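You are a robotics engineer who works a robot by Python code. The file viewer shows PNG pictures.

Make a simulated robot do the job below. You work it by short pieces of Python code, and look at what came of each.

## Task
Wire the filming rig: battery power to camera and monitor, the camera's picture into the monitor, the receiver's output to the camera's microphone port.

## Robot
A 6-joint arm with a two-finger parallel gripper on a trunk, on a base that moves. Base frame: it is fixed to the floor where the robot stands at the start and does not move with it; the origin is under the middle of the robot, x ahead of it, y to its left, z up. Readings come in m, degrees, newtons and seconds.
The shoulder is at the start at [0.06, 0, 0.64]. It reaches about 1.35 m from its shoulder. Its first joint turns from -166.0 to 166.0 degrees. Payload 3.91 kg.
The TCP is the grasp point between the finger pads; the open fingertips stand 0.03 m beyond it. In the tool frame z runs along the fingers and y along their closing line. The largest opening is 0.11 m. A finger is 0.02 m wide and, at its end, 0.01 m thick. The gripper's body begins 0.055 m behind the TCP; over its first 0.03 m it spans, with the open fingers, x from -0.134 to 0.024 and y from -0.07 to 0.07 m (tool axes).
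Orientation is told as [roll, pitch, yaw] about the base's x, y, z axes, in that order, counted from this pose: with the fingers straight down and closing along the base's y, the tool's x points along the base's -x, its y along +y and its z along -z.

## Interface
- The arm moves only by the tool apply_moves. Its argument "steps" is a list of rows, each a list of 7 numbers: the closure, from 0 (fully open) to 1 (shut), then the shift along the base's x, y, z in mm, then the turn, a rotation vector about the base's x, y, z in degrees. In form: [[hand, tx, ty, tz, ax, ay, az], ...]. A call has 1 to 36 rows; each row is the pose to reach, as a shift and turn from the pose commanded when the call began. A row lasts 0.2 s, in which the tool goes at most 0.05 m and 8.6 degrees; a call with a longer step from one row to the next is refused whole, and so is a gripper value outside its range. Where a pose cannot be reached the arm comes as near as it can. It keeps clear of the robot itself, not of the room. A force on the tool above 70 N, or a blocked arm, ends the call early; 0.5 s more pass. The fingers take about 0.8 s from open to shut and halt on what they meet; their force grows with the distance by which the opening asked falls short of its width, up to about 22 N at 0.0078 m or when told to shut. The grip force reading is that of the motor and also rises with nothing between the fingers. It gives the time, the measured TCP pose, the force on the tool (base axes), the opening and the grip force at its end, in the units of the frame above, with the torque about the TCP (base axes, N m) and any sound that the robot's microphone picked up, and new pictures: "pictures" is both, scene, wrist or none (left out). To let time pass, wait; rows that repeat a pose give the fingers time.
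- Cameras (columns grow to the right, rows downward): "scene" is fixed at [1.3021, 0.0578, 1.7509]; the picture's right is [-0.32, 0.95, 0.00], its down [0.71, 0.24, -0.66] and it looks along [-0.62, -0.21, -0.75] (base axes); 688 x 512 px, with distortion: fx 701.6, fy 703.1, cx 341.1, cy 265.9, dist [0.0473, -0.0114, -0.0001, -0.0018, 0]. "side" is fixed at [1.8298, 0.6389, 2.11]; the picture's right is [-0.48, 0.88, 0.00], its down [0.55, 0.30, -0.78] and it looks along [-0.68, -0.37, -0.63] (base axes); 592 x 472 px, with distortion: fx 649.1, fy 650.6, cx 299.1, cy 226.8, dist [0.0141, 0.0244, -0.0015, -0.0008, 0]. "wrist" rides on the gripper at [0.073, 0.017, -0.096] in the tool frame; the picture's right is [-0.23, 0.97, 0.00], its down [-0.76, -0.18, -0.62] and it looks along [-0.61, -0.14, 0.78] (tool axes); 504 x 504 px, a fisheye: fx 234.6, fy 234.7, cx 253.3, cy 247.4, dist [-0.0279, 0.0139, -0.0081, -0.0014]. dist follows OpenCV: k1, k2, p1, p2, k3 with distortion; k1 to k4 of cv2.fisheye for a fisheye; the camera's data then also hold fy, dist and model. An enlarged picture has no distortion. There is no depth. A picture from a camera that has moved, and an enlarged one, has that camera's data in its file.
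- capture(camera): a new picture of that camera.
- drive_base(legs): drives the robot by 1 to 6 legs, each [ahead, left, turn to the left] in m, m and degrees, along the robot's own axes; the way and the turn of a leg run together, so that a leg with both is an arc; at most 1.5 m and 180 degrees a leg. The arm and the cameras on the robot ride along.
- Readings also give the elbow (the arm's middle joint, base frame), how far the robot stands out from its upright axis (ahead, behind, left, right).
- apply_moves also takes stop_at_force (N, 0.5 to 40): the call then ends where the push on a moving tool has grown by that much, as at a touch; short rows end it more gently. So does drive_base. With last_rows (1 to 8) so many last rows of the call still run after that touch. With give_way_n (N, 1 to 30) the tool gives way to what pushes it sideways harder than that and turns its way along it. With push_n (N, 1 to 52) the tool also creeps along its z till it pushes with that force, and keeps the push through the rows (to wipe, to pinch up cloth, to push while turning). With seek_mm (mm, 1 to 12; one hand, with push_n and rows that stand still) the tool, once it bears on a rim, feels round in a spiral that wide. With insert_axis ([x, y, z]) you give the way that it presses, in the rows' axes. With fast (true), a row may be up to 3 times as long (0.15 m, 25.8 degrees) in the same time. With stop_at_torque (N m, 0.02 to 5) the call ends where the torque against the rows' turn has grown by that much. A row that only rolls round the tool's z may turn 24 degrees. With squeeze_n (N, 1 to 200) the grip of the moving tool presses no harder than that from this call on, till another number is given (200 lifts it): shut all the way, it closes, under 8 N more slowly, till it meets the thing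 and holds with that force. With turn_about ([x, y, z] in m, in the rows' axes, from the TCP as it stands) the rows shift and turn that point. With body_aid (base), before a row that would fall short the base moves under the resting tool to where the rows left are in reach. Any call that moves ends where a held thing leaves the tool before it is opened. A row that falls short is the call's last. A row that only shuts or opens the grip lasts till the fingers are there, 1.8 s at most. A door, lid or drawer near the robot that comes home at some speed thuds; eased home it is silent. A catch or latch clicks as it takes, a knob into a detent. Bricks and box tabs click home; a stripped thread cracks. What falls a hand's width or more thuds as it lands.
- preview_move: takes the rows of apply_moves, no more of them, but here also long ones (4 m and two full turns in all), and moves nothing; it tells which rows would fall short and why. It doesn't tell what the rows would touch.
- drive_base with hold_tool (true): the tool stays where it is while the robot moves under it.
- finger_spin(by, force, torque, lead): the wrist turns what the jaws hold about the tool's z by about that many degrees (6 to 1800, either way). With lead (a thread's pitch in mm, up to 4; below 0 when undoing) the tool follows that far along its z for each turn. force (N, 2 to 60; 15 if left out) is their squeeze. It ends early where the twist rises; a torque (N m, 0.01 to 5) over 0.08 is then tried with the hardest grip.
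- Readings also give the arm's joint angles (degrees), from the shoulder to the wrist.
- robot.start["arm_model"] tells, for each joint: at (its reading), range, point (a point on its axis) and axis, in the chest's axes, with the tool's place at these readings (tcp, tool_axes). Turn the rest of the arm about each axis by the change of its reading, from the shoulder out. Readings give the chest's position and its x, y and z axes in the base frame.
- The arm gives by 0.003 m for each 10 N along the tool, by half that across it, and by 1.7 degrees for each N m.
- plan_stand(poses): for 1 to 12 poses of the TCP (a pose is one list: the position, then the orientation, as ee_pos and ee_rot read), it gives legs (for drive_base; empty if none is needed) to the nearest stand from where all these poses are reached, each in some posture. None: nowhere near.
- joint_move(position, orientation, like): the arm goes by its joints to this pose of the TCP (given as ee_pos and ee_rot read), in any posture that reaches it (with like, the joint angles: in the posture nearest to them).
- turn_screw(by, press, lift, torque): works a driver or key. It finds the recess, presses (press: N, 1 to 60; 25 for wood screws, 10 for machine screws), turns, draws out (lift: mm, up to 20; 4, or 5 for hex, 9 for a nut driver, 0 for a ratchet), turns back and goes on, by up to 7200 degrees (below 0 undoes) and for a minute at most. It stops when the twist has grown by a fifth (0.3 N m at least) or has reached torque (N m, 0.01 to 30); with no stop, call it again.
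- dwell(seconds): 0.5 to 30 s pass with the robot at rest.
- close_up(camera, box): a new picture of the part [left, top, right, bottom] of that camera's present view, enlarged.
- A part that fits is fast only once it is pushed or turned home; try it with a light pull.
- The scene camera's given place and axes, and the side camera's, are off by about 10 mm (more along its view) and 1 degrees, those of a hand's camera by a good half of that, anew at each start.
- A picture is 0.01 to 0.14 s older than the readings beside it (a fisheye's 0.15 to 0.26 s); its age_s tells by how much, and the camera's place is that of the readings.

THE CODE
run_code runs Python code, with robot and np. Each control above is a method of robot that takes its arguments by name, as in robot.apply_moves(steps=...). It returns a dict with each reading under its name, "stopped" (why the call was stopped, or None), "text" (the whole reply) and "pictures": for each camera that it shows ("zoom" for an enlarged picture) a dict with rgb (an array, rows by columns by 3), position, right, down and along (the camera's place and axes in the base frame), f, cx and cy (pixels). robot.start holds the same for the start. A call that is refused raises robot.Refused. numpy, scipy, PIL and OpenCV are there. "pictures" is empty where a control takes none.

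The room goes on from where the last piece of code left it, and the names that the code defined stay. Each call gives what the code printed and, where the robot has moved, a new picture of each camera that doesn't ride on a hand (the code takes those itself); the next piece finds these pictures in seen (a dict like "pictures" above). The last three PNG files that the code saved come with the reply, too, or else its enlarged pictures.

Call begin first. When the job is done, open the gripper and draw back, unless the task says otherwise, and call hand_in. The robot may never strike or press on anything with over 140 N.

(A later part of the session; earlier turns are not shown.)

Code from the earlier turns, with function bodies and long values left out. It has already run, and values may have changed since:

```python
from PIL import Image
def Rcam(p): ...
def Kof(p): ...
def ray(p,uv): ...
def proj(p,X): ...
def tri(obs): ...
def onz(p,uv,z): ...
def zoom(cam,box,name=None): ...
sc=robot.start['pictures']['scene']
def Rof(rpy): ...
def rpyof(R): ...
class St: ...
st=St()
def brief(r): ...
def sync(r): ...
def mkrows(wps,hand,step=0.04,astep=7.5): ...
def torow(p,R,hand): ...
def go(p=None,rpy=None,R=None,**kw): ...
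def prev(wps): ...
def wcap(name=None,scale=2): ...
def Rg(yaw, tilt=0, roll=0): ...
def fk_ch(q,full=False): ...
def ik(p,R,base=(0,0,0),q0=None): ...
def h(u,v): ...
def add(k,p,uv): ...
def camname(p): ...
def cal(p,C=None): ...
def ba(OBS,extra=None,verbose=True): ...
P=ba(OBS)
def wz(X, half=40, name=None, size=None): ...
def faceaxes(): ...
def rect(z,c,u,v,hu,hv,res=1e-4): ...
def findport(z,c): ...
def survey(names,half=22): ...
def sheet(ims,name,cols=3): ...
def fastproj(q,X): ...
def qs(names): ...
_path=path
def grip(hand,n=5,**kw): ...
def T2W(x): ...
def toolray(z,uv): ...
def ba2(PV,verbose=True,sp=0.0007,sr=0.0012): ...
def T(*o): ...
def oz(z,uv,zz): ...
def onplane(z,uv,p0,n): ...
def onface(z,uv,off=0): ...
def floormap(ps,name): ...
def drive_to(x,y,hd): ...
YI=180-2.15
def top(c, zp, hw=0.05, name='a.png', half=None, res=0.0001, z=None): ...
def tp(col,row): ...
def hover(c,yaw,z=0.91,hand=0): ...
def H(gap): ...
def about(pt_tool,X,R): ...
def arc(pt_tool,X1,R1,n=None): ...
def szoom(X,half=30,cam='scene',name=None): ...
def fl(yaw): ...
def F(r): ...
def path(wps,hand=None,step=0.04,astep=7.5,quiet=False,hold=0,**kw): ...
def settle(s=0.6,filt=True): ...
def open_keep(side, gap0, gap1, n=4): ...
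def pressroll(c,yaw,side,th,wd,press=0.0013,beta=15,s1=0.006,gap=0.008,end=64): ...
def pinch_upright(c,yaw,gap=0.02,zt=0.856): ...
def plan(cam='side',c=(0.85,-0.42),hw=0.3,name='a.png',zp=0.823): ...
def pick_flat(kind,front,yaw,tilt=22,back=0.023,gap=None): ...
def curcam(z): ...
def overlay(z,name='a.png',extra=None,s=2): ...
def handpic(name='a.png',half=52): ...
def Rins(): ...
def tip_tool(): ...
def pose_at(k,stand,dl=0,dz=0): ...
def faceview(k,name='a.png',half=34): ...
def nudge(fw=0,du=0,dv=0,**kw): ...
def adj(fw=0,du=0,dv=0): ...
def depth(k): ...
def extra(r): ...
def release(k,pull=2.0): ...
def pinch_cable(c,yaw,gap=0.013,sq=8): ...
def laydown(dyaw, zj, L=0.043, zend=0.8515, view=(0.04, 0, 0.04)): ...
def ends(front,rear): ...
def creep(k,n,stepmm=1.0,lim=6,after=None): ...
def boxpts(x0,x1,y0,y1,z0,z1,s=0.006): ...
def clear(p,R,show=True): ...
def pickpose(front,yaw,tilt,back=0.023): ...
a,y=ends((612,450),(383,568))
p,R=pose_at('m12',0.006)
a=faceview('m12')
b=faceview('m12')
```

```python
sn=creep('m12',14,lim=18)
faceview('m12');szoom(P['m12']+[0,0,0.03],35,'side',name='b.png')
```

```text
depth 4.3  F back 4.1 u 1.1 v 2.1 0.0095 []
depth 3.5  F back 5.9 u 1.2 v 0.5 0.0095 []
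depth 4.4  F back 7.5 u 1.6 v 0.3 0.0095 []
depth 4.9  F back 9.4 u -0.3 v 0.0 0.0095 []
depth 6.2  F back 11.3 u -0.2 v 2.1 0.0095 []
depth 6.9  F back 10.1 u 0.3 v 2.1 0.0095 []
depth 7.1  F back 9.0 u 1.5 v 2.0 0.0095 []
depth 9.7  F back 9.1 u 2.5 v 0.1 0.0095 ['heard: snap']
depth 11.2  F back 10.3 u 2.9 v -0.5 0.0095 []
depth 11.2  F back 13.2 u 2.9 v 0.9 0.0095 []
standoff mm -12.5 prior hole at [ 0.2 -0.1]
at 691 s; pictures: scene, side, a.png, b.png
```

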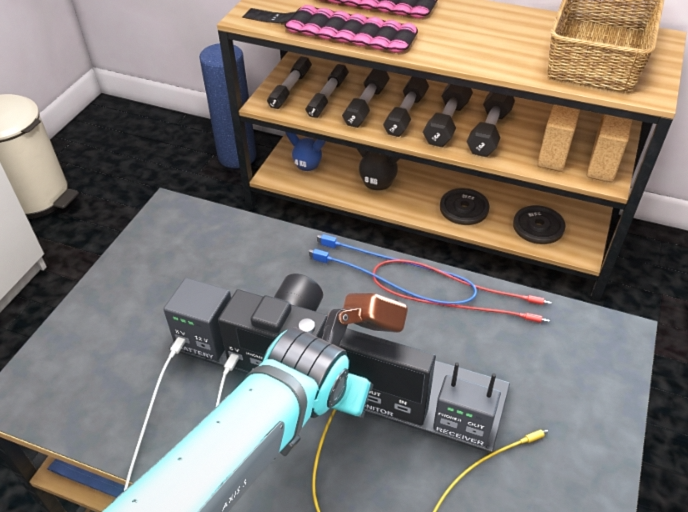

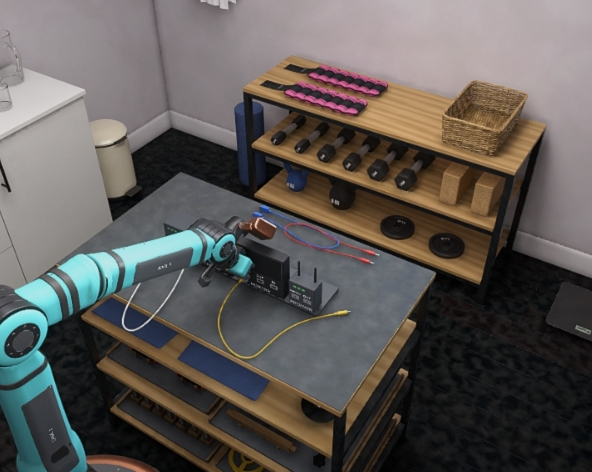

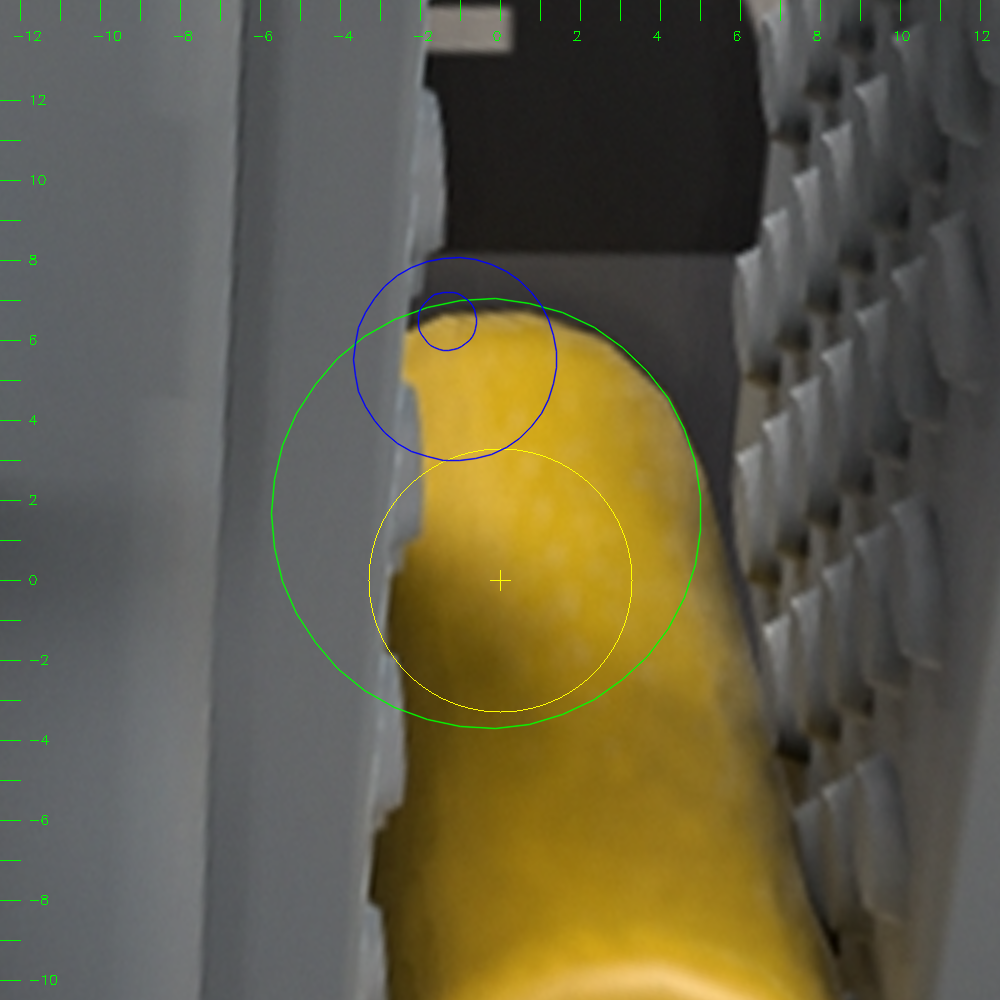

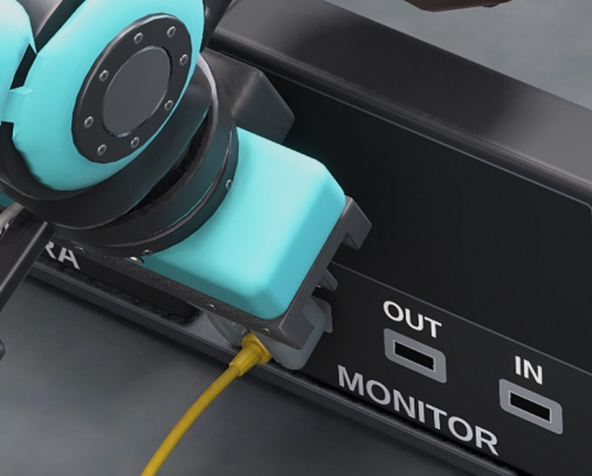

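```python
release('m12')
X=onz(cal(sc),(536,436),0.8255);print(X)
path([([0.86,-0.05,1.07],Rg(170,10)),([0.76,0.16,1.07],Rg(130,0))],hand=0,quiet=True)
f,l=fl(130);clear(np.array([X[0],X[1],0.99])+f*0.045-l*0.0147,Rg(130,0))
hover(X,130,z=0.99)
top(X+[0.01,-0.01,0],0.8255)
```

```text
depth 11.2  F back 10.9 u 2.3 v 1.6 []
depth 11.2  F back 5.9 u 3.6 v 2.6 []
depth 11.2  F back 3.3 u 1.0 v 0.4 []
depth 11.2  F back -1.3 u 1.1 v 0.5 []
depth 11.2  F back -2.2 u 1.0 v 0.3 []
[-0.42  0.42  0.13] []
[]
[0.7243 0.1458 0.8255]
[(113.7, 'bar', 'ant2'), (115.9, 'cam', 'ant2'), (134.8, 'cam', 'ant1')]
at 706 s; pictures: scene, side, a.png
```

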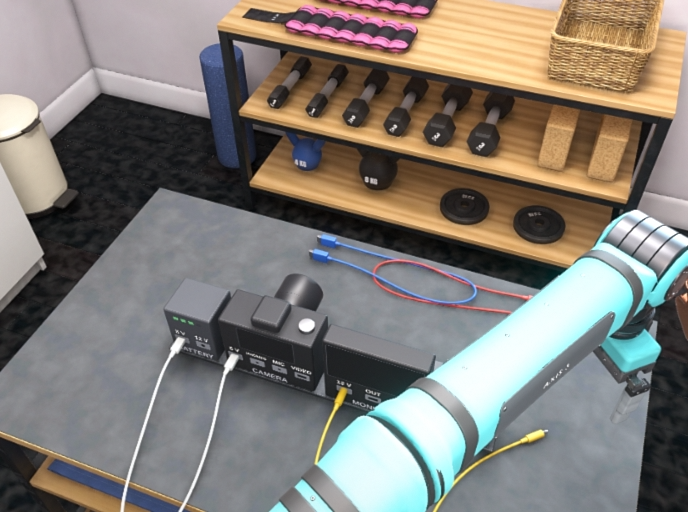

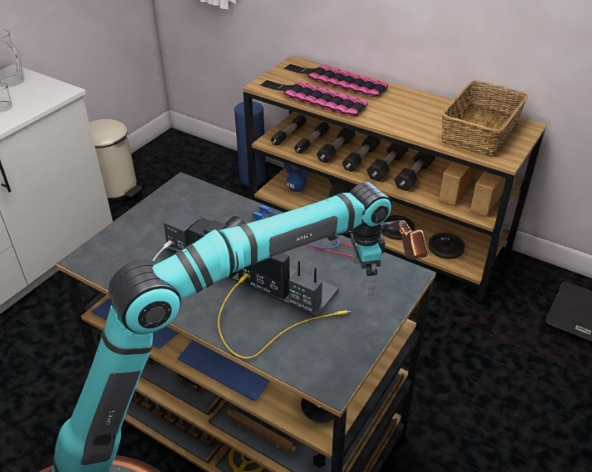

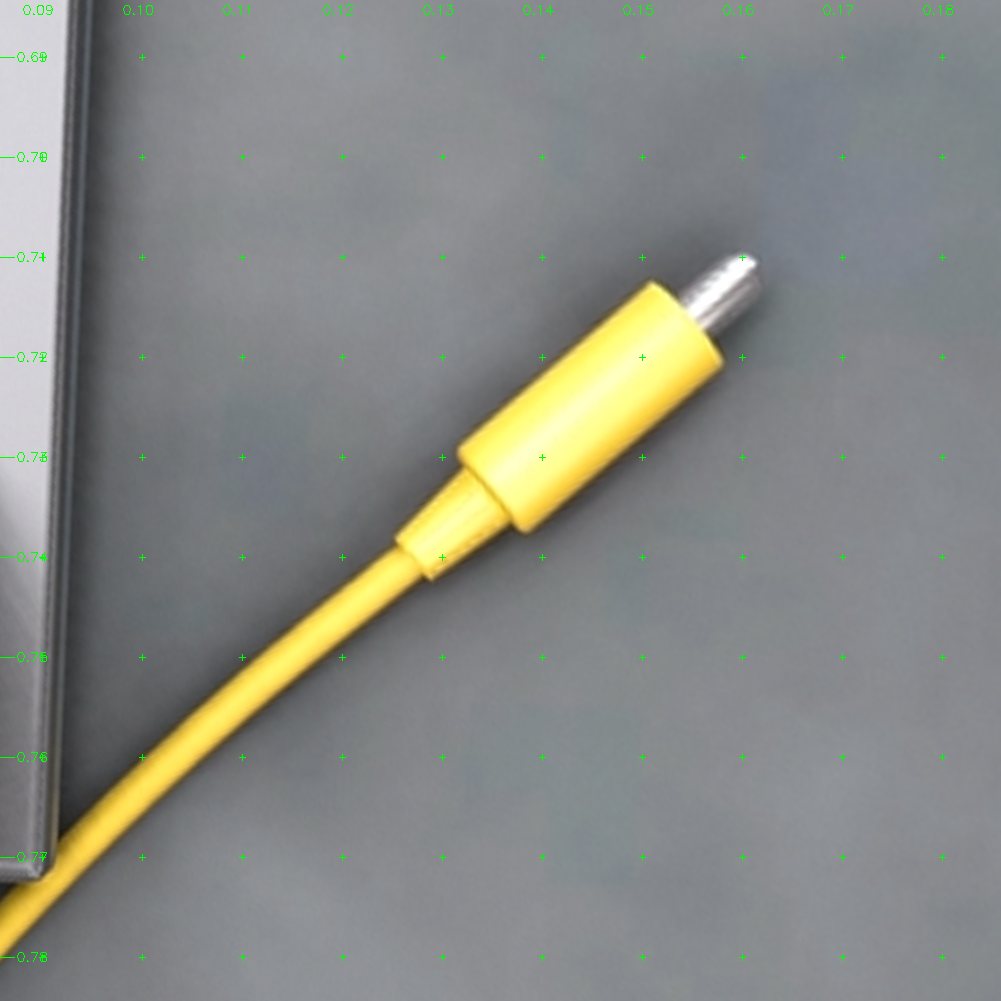

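```python
a,y=ends((689,322),(491,493));c=tp(590,408);f,l=fl(y)
for off in(0,0.03,0.04): clear(np.array([c[0],c[1],0.852])-l*off,Rg(y,0))
c2=c-l*0.04;c2[2]=0
go(c2+[0,0,0.99],R=Rg(y,0),hand=0,quiet=True)
go(c2+[0,0,0.87],step=0.02,quiet=True);settle()
_path([(c2+[0,0,0.8515],st.R)],step=0.004,quiet=True,stop_at_force=3)
r=robot.apply_moves(steps=[[float(hh),0,0,0,0,0,0] for hh in np.r_[np.linspace(0.05,0.85,17),1,1,1,1,1]],squeeze_n=200);st.last=r;st.hand=1.0;print(r['finger_gap'],F(r))
settle();wz(T2W([0.0,0,0.03]),70,'a.png')
```

```text
[0.7165 0.1547 0.8255] 130.81508387488157 0.02616199533674755
[(0.0, 'cam', 'ant2'), (16.6, 'bar', 'rec'), (25.0, 'cam', 'rec')]
[(17.9, 'bar', 'rec'), (25.1, 'cam', 'rec'), (28.5, 'cam', 'ant2')]
[(23.7, 'bar', 'rec'), (27.8, 'cam', 'rec'), (33.9, 'wrist', 'ant2')]
0.0096 [-0.15 -0.08  0.08]
at 717 s; pictures: scene, side, a.png
```

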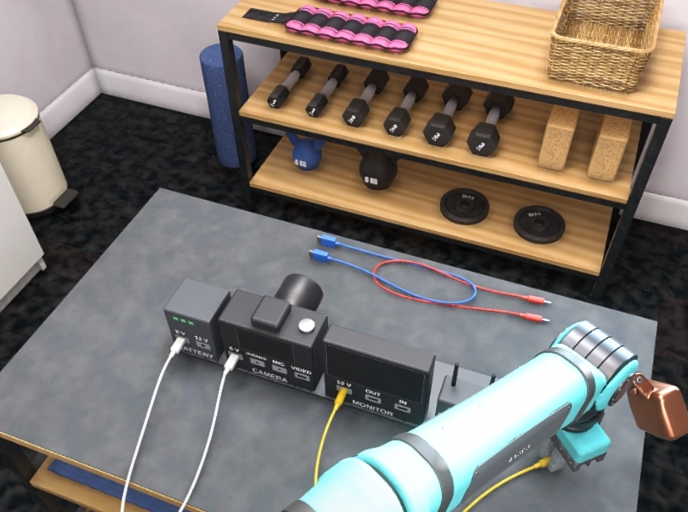

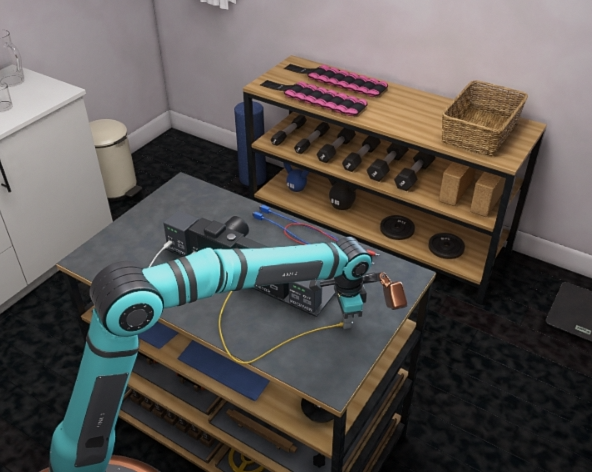

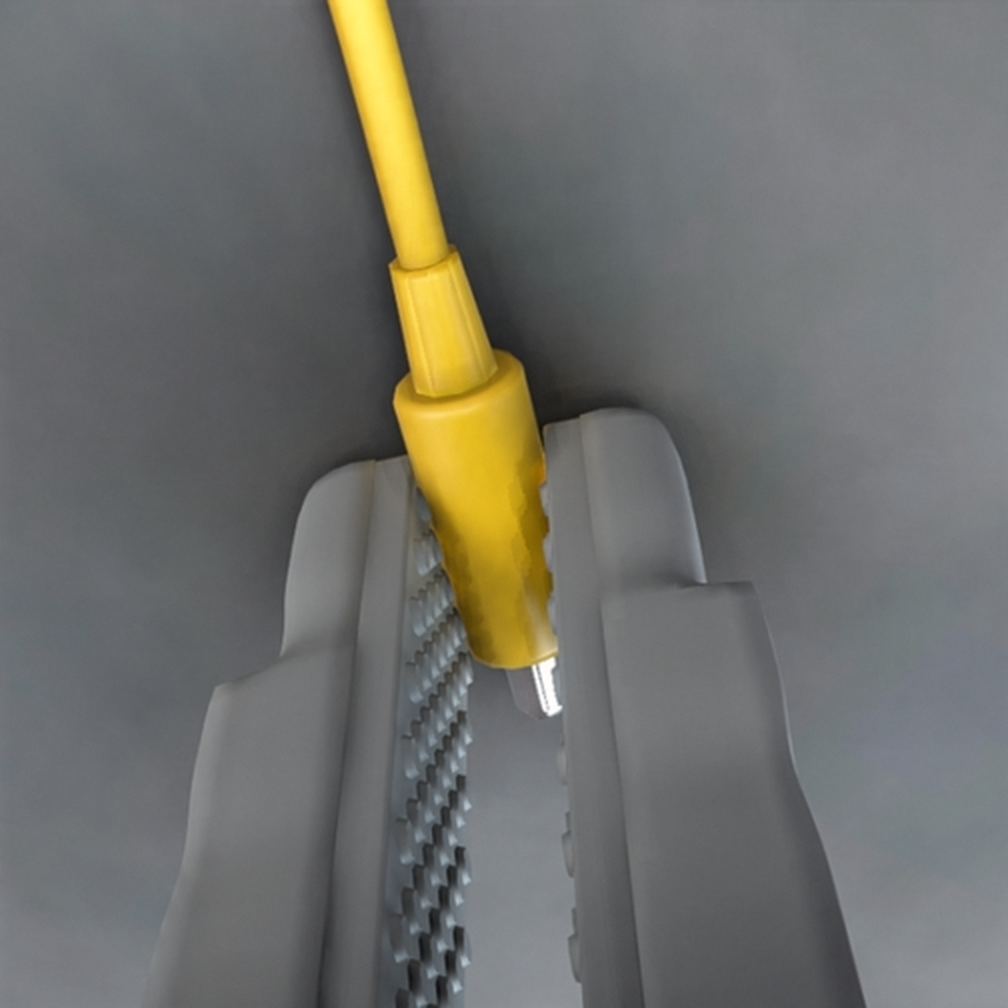

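```python
go(st.p+[0,0,0.012],step=0.006,quiet=True)
go([0.845,0.20,0.862],R=Rg(125,0),step=0.01,quiet=True)
go([0.845,0.20,0.852],step=0.003,quiet=True,stop_at_force=2)
grip(H(0.022),4);go(st.p+[0,0,0.04],step=0.01,quiet=True)
hover([0.845,0.197],125,z=0.92)
top([0.845,0.197],0.8255)
```

```text
at 727 s; pictures: scene, side, a.png
```

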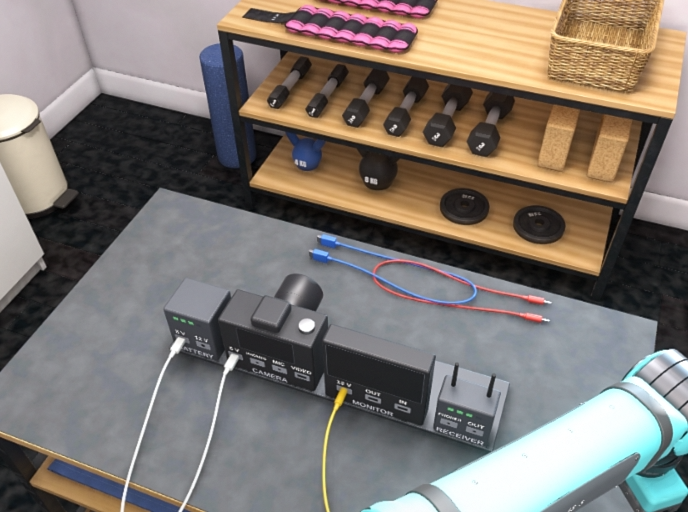

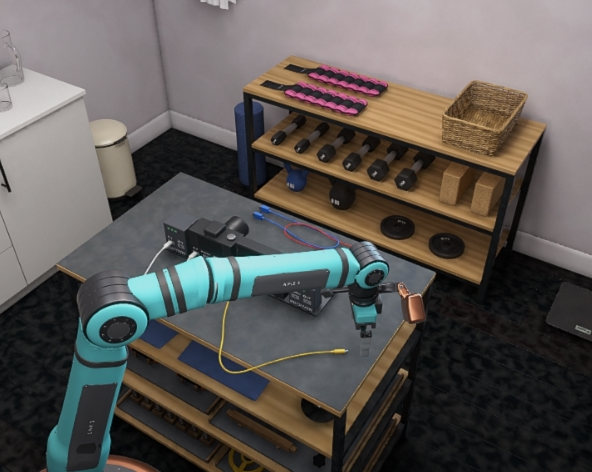

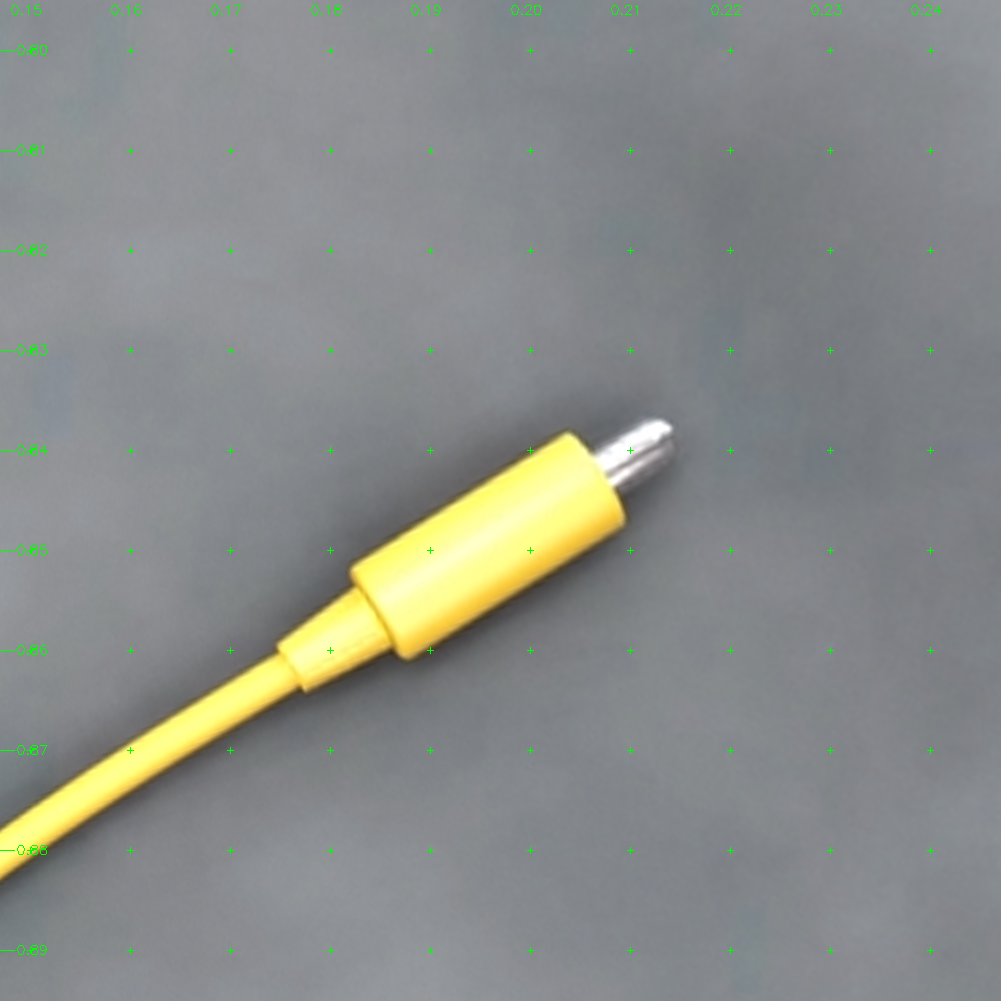

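```python
a,y=ends((597,478),(378,615));clear(*pickpose(a,y,22))
pick_flat('dc',a,y,tilt=22,back=0.023)
go(st.p+[0,0,0.03],step=0.008,quiet=True);settle()
adj(0.2,-0.2,0.4)
p,R=pose_at('b12',0.006)
path([([0.88,0.15,1.05],Rg(135,22)),([0.92,0.0,1.2],R),([0.93,-0.22,1.2],R),([0.91,-0.37,1.07],R),(p+[0.05,0,0.05],R)],step=0.02,quiet=True);settle()
HZ=handpic('b.png')
r=path([(p+[0.015,0,0.0],R),(p,R)],step=0.005,quiet=True,stop_at_force=3);settle();settle()
faceview('b12')
```

```text
[0.8428 0.2067 0.8255] 122.02889399031473 0.025832150510555665
[(59.8, 'bar', 'rec'), (73.2, 'bar', 'table'), (80.5, 'cam', 'table')]
pos [0.8566 0.1858 0.852 ] rot [-0.2, -22.1, 121.8] F [-0.4, 0.1, 0.9] T [0.02, 0.01, -0.02] gap 0.0211 ff 0.2 J [32.2, 4.2, 0.0, 110.2, -12.6, 45.9, 31.3] stop: stopped in row 12: the force on the tool changed by as much as was asked; the commanded pose now lies on the row's line, as far along as the tool got
   > joints allow a turn about the tool's z of: [140.0, -200.0]
   > stopped in row 12: the force on the tool changed by as much as was asked; the commanded pose now lies on the row's line, as far along as the tool got
touch dz 0.000438418428837295 [ 0.21 -0.1   0.23]
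gap 0.0094 21.9 [ 0.11  0.09 -0.07]
standoff mm 6.0 prior hole at [-0.2  0.4]
at 757 s; pictures: scene, side, b.png, a.png
```

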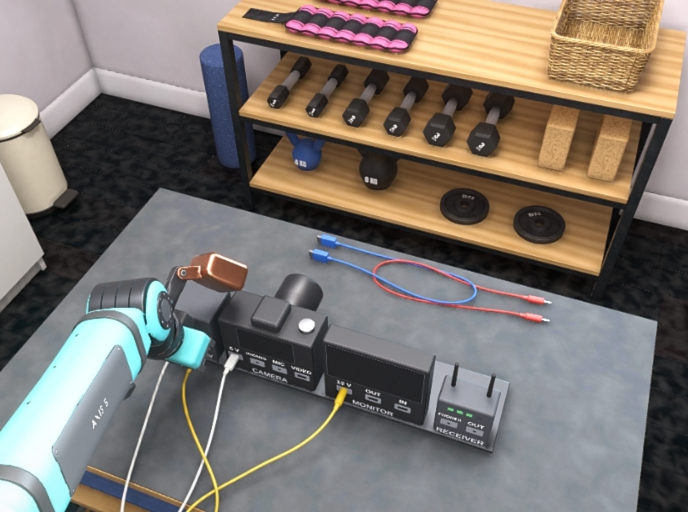

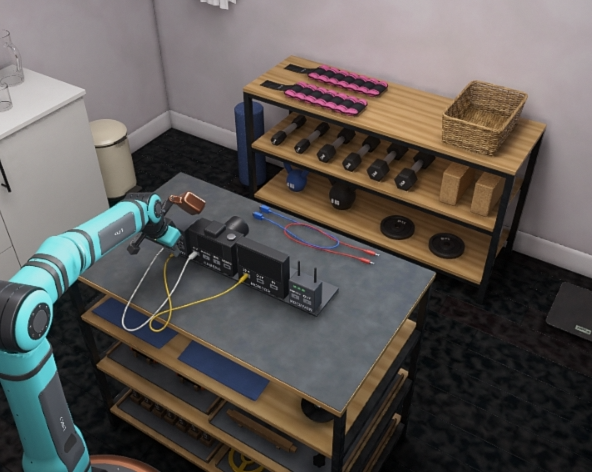

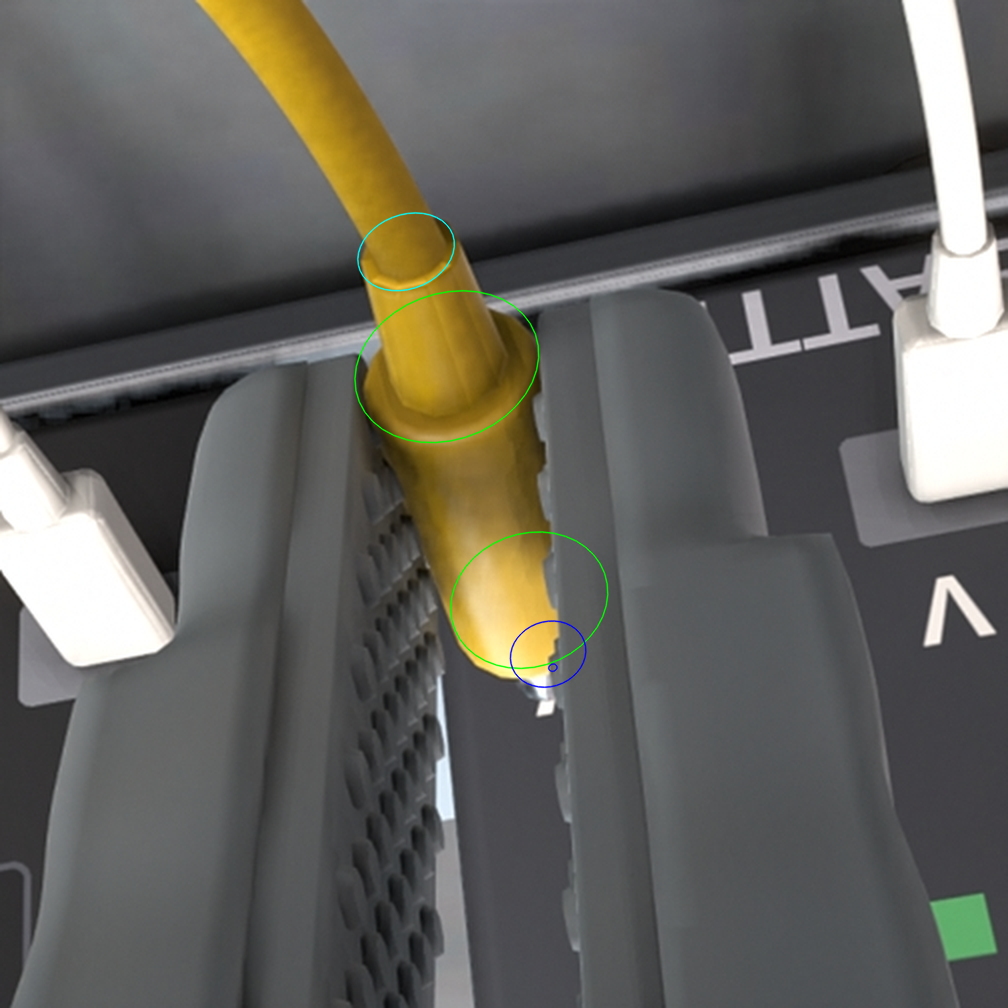

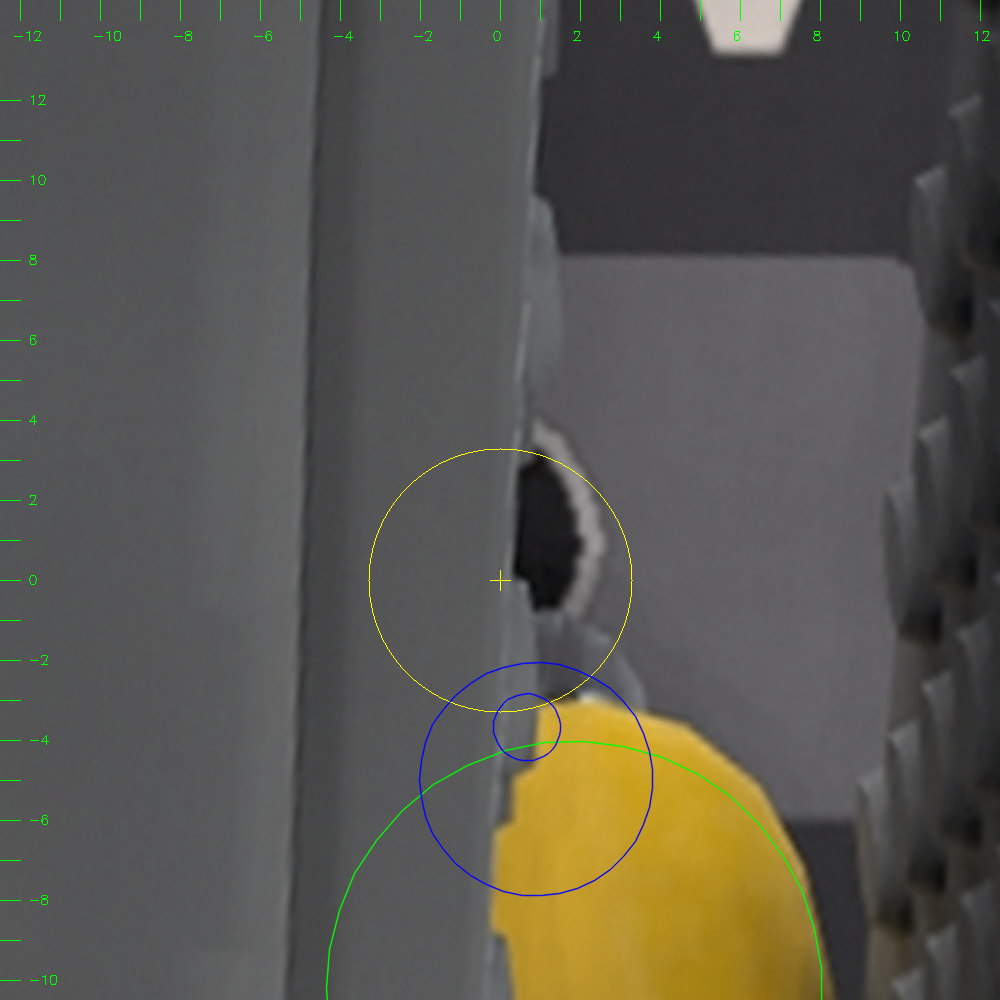

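```python
adj(0,0,1.1)
nudge(3,-1.25,0);settle()
a=faceview('b12')
creep('b12',8,lim=3.5)
b=faceview('b12')
sheet([a[150:850,150:850],b[150:850,150:850]],'a.png',2)
```

```text
standoff mm 2.4 prior hole at [ 0.7 -0.3]
depth -2.0  F back 0.6 u -0.2 v -0.2 0.0095 []
depth -2.0  F back -0.0 u 0.0 v -0.3 0.0095 []
depth 0.4  F back 0.2 u -0.0 v 0.3 0.0095 []
depth 1.5  F back 1.5 u 1.3 v -1.1 0.0095 []
depth 2.0  F back 2.2 u 1.8 v -1.4 0.0095 []
depth 1.8  F back 2.7 u 2.2 v 0.0 0.0095 []
depth 2.6  F back 4.5 u 0.7 v -0.2 0.0095 []
standoff mm -3.5 prior hole at [ 0.5 -0.6]
at 765 s; pictures: scene, side, a.png
```

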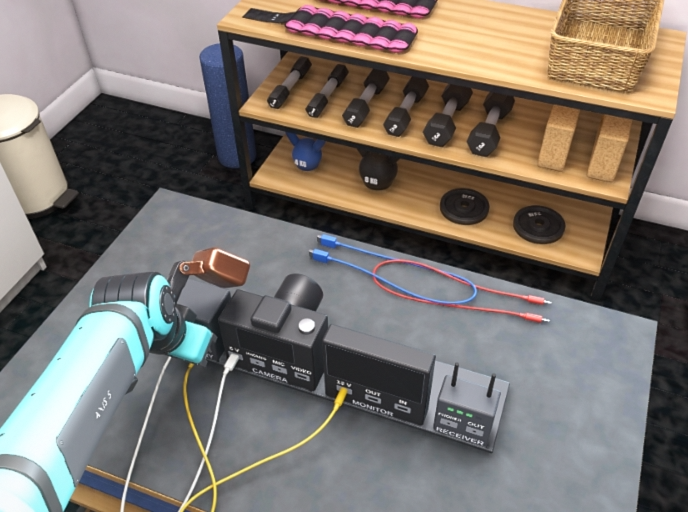

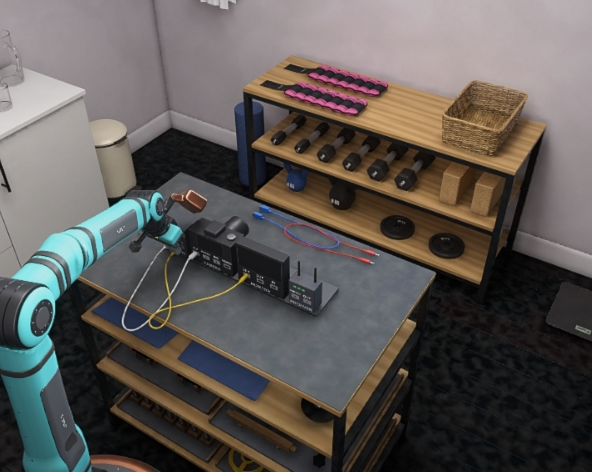

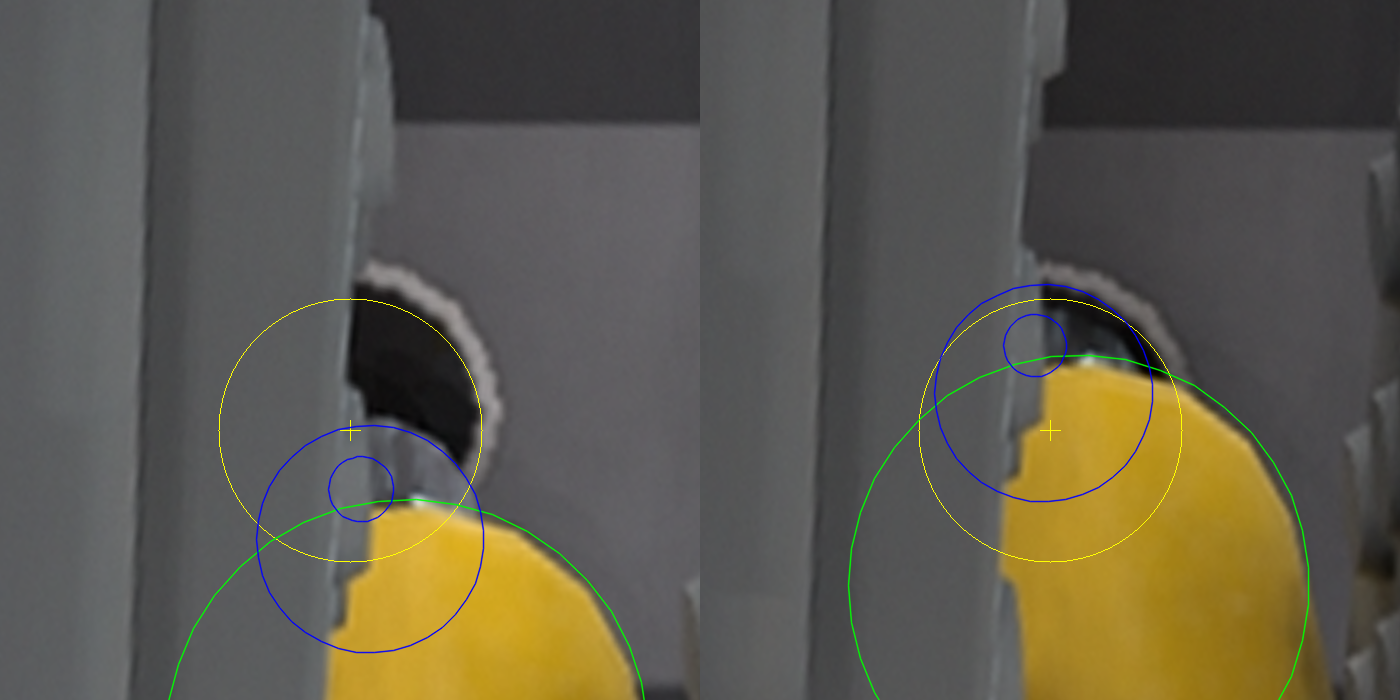

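```python
sn=creep('b12',15,lim=18)
faceview('b12')
if sn:
    release('b12');grip(0,4);settle();wz(P['b12']+[0.015,0.01,0],70,'b.png')
```

```text
depth 3.0  F back 5.3 u 2.6 v -0.5 0.0095 []
depth 3.5  F back 6.6 u 1.6 v -0.3 0.0095 []
depth 5.4  F back 8.8 u 1.7 v -0.5 0.0095 []
depth 5.6  F back 9.5 u 2.6 v -0.1 0.0095 []
depth 7.0  F back 11.0 u 4.2 v -0.6 0.0095 []
depth 8.1  F back 9.0 u 2.7 v 0.0 0.0095 []
depth 10.2  F back 8.8 u 3.1 v 0.5 0.0095 []
depth 10.5  F back 8.4 u 3.9 v 0.4 0.0095 ['heard: snap']
depth 11.5  F back 8.4 u 4.2 v 0.7 0.0095 []
depth 11.2  F back 8.7 u 2.3 v 0.7 0.0095 []
depth 11.6  F back 9.7 u 1.9 v 0.9 0.0095 []
depth 12.0  F back 13.2 u 2.9 v 0.6 0.0095 []
standoff mm -14.3 prior hole at [ 0.7 -0.5]
depth 12.3  F back 8.1 u 0.9 v 0.8 []
depth 12.4  F back 3.6 u 2.1 v -1.1 []
depth 12.4  F back -0.1 u 1.6 v -2.0 []
depth 12.4  F back -0.1 u 0.9 v -2.5 []
depth 12.4  F back -0.2 u 1.0 v -2.2 []
depth 12.4  F back -4.0 u 2.0 v -1.3 []
[-0.1   0.14 -0.14] []
[]
at 789 s; pictures: scene, side, a.png, b.png
```

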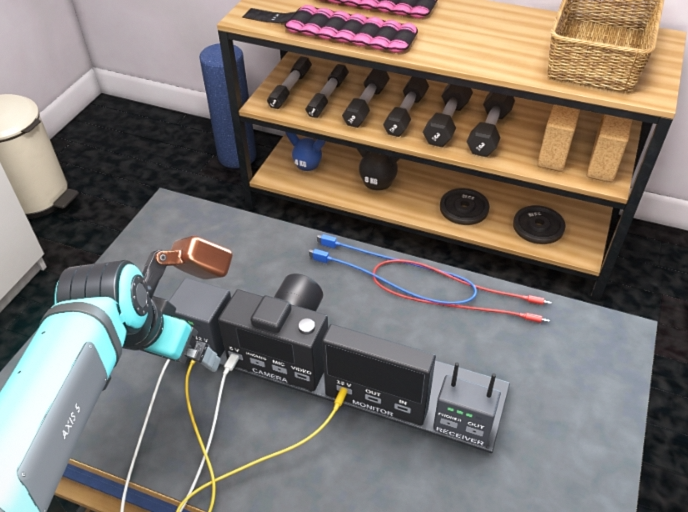

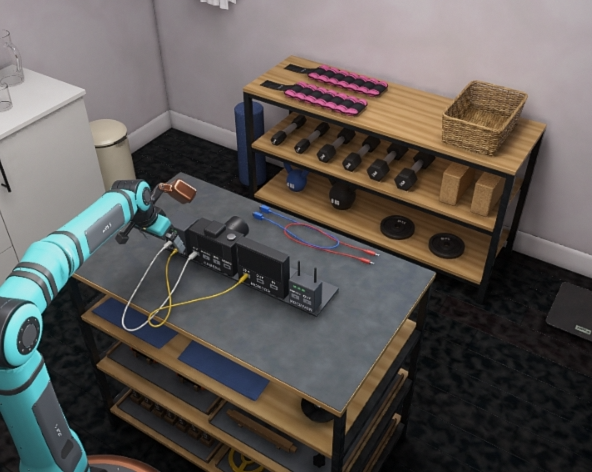

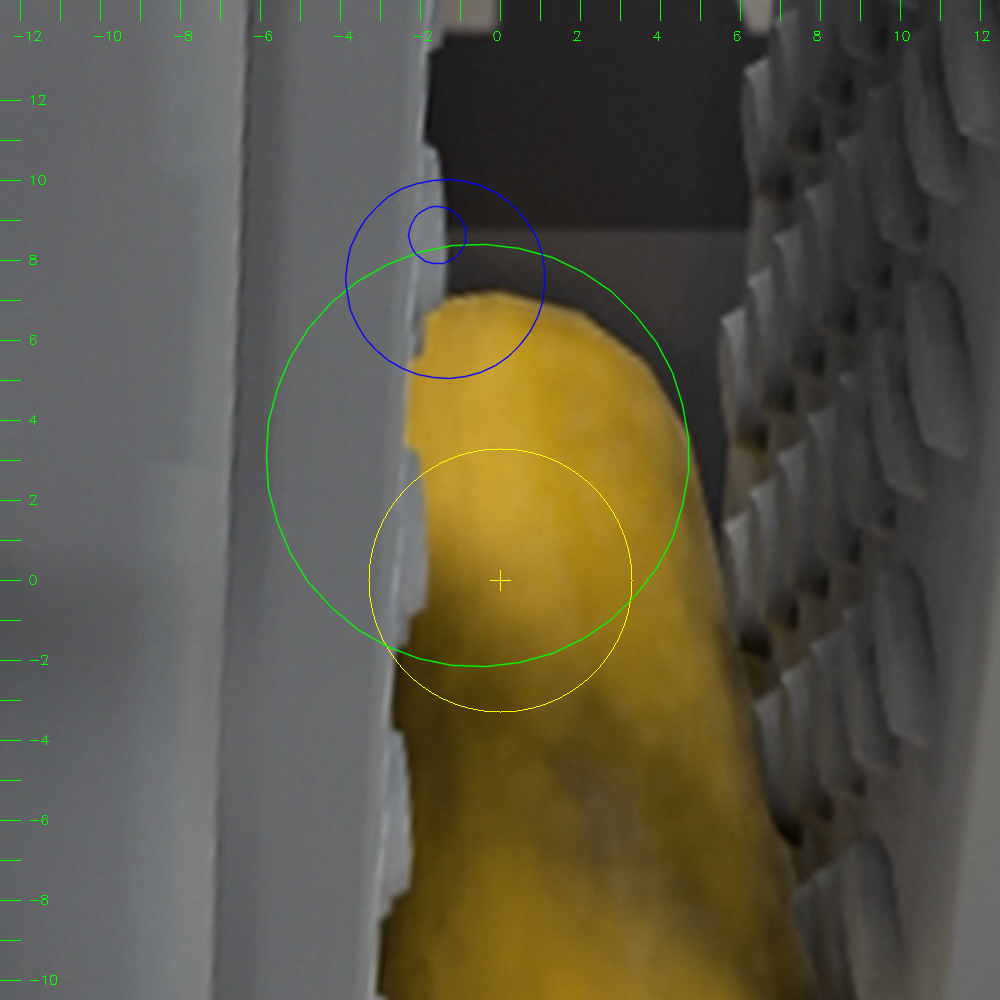

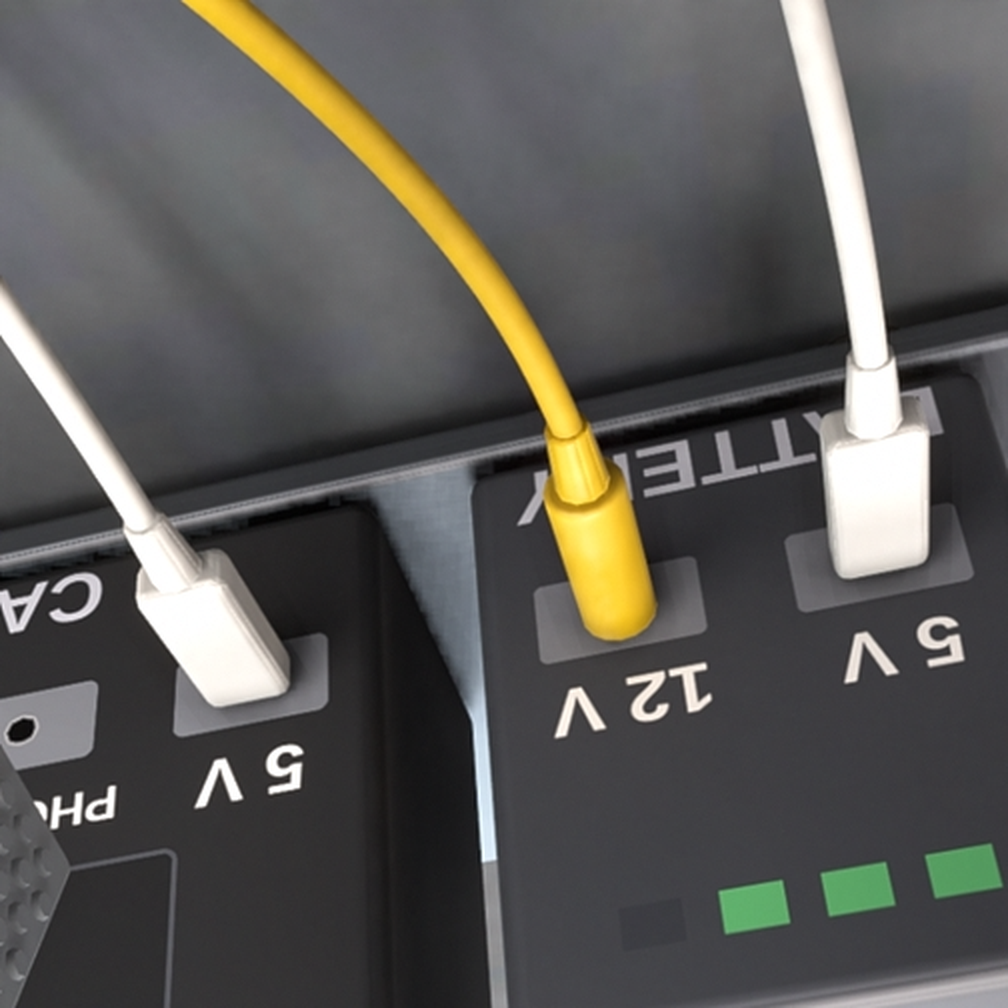

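```python
path([([0.83,-0.25,0.95],Rg(YI,27)),([0.80,-0.203,0.925],Rg(YI,27))],quiet=True);settle()
z=wz(P['cvid'],18);im1=rect(z,P['cvid'],*faceaxes()[1:],0.014,0.009,res=3e-5)[0]
path([([0.83,-0.2,0.95],Rg(YI,27)),([0.83,-0.046,0.95],Rg(YI,27)),([0.805,-0.046,0.925],Rg(YI,27))],quiet=True);settle()
z=wz(P['min'],18);im2=rect(z,P['min'],*faceaxes()[1:],0.014,0.009,res=3e-5)[0]
sheet([im1,im2],'b.png',1)
path([([0.86,-0.1,1.0],Rg(YI,20)),([0.93,-0.2,1.12],Rg(YI,0))],quiet=True)
drive_to(1.38,-0.10,178)
go([0.55,-0.1,1.08],R=Rg(180,0),quiet=True)
hover([0.49,-0.08],180,z=1.02)
top([0.49,-0.08],0.823,hw=0.24,res=4e-4,half=200)
```

```text
[1.384, -0.1036, 177.8] None
at 803 s; pictures: scene, side, b.png, a.png
```

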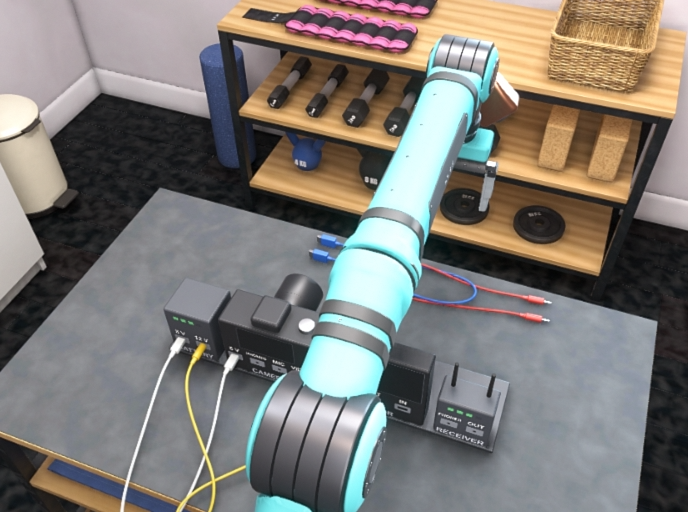

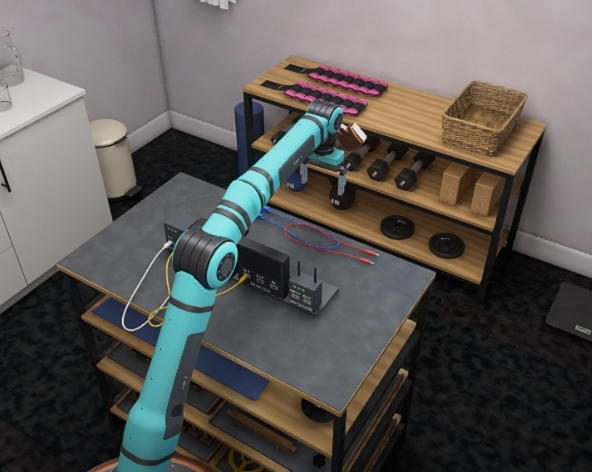

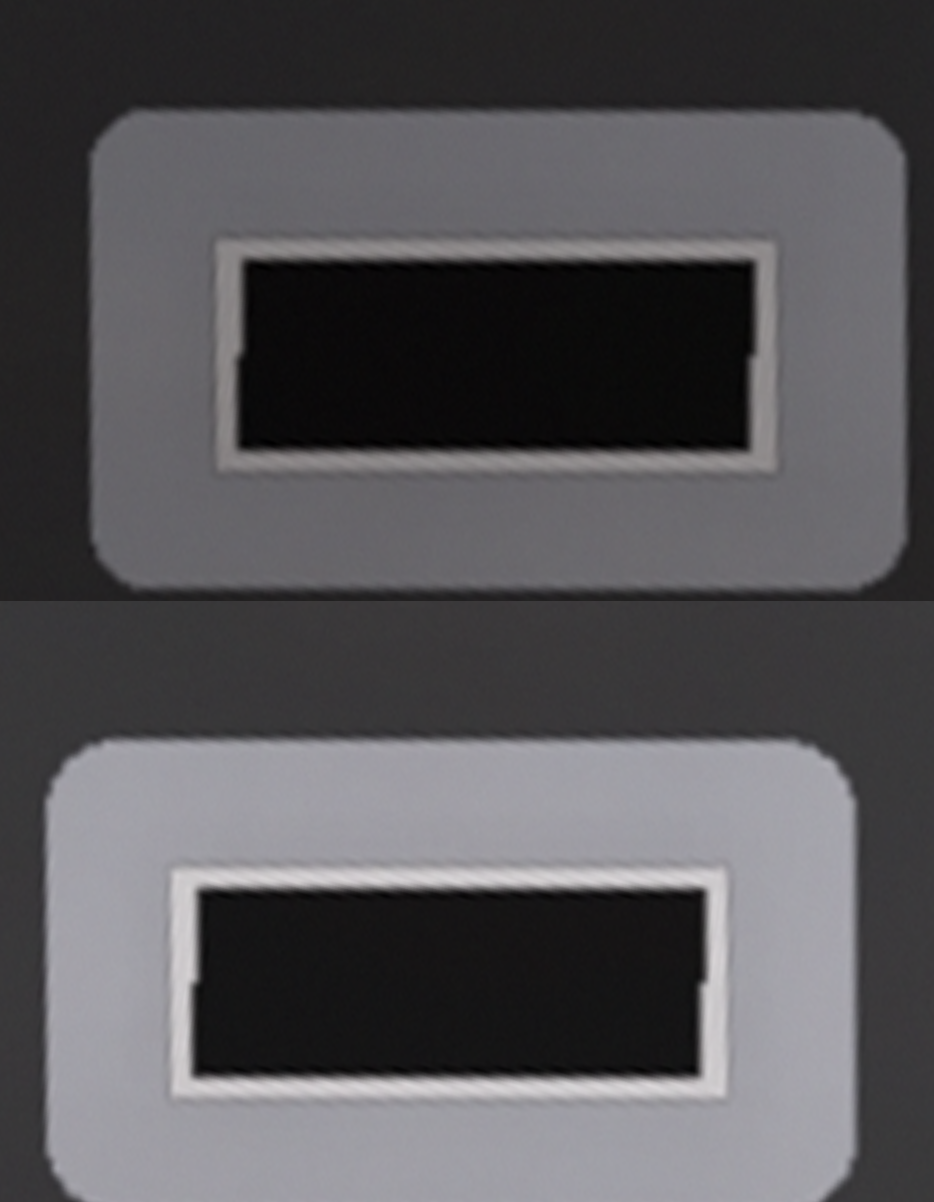

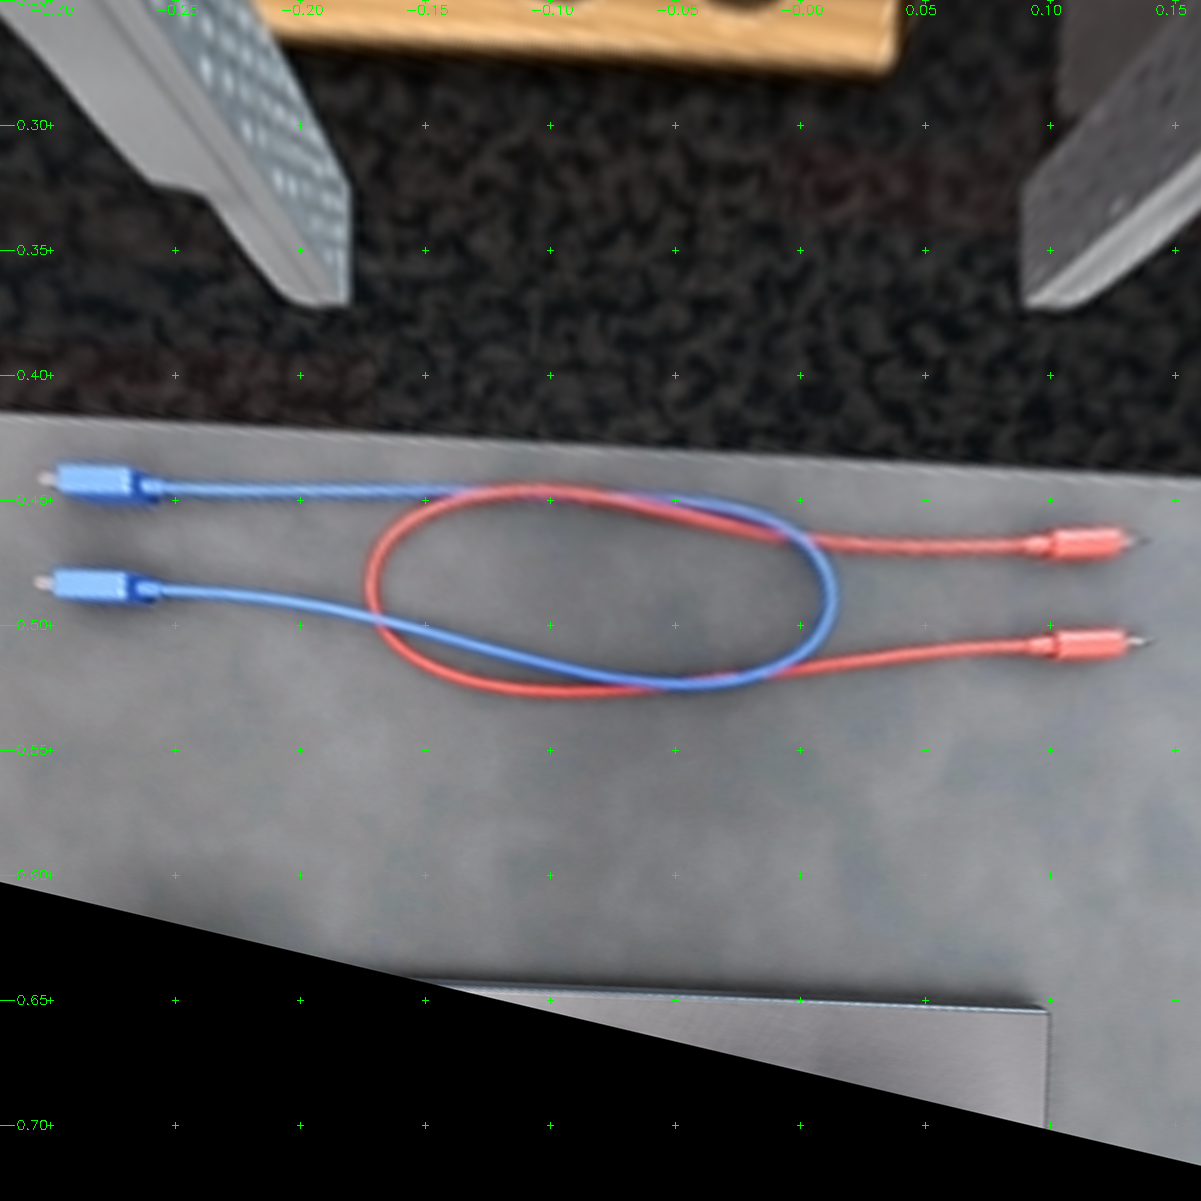

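```python
r=robot.capture(camera='scene');Image.fromarray(r['pictures']['scene']['rgb']).resize((1376,1024),Image.LANCZOS).save('a.png')
wcap('b.png');
```

```text
at 803 s; pictures: a.png, b.png
```

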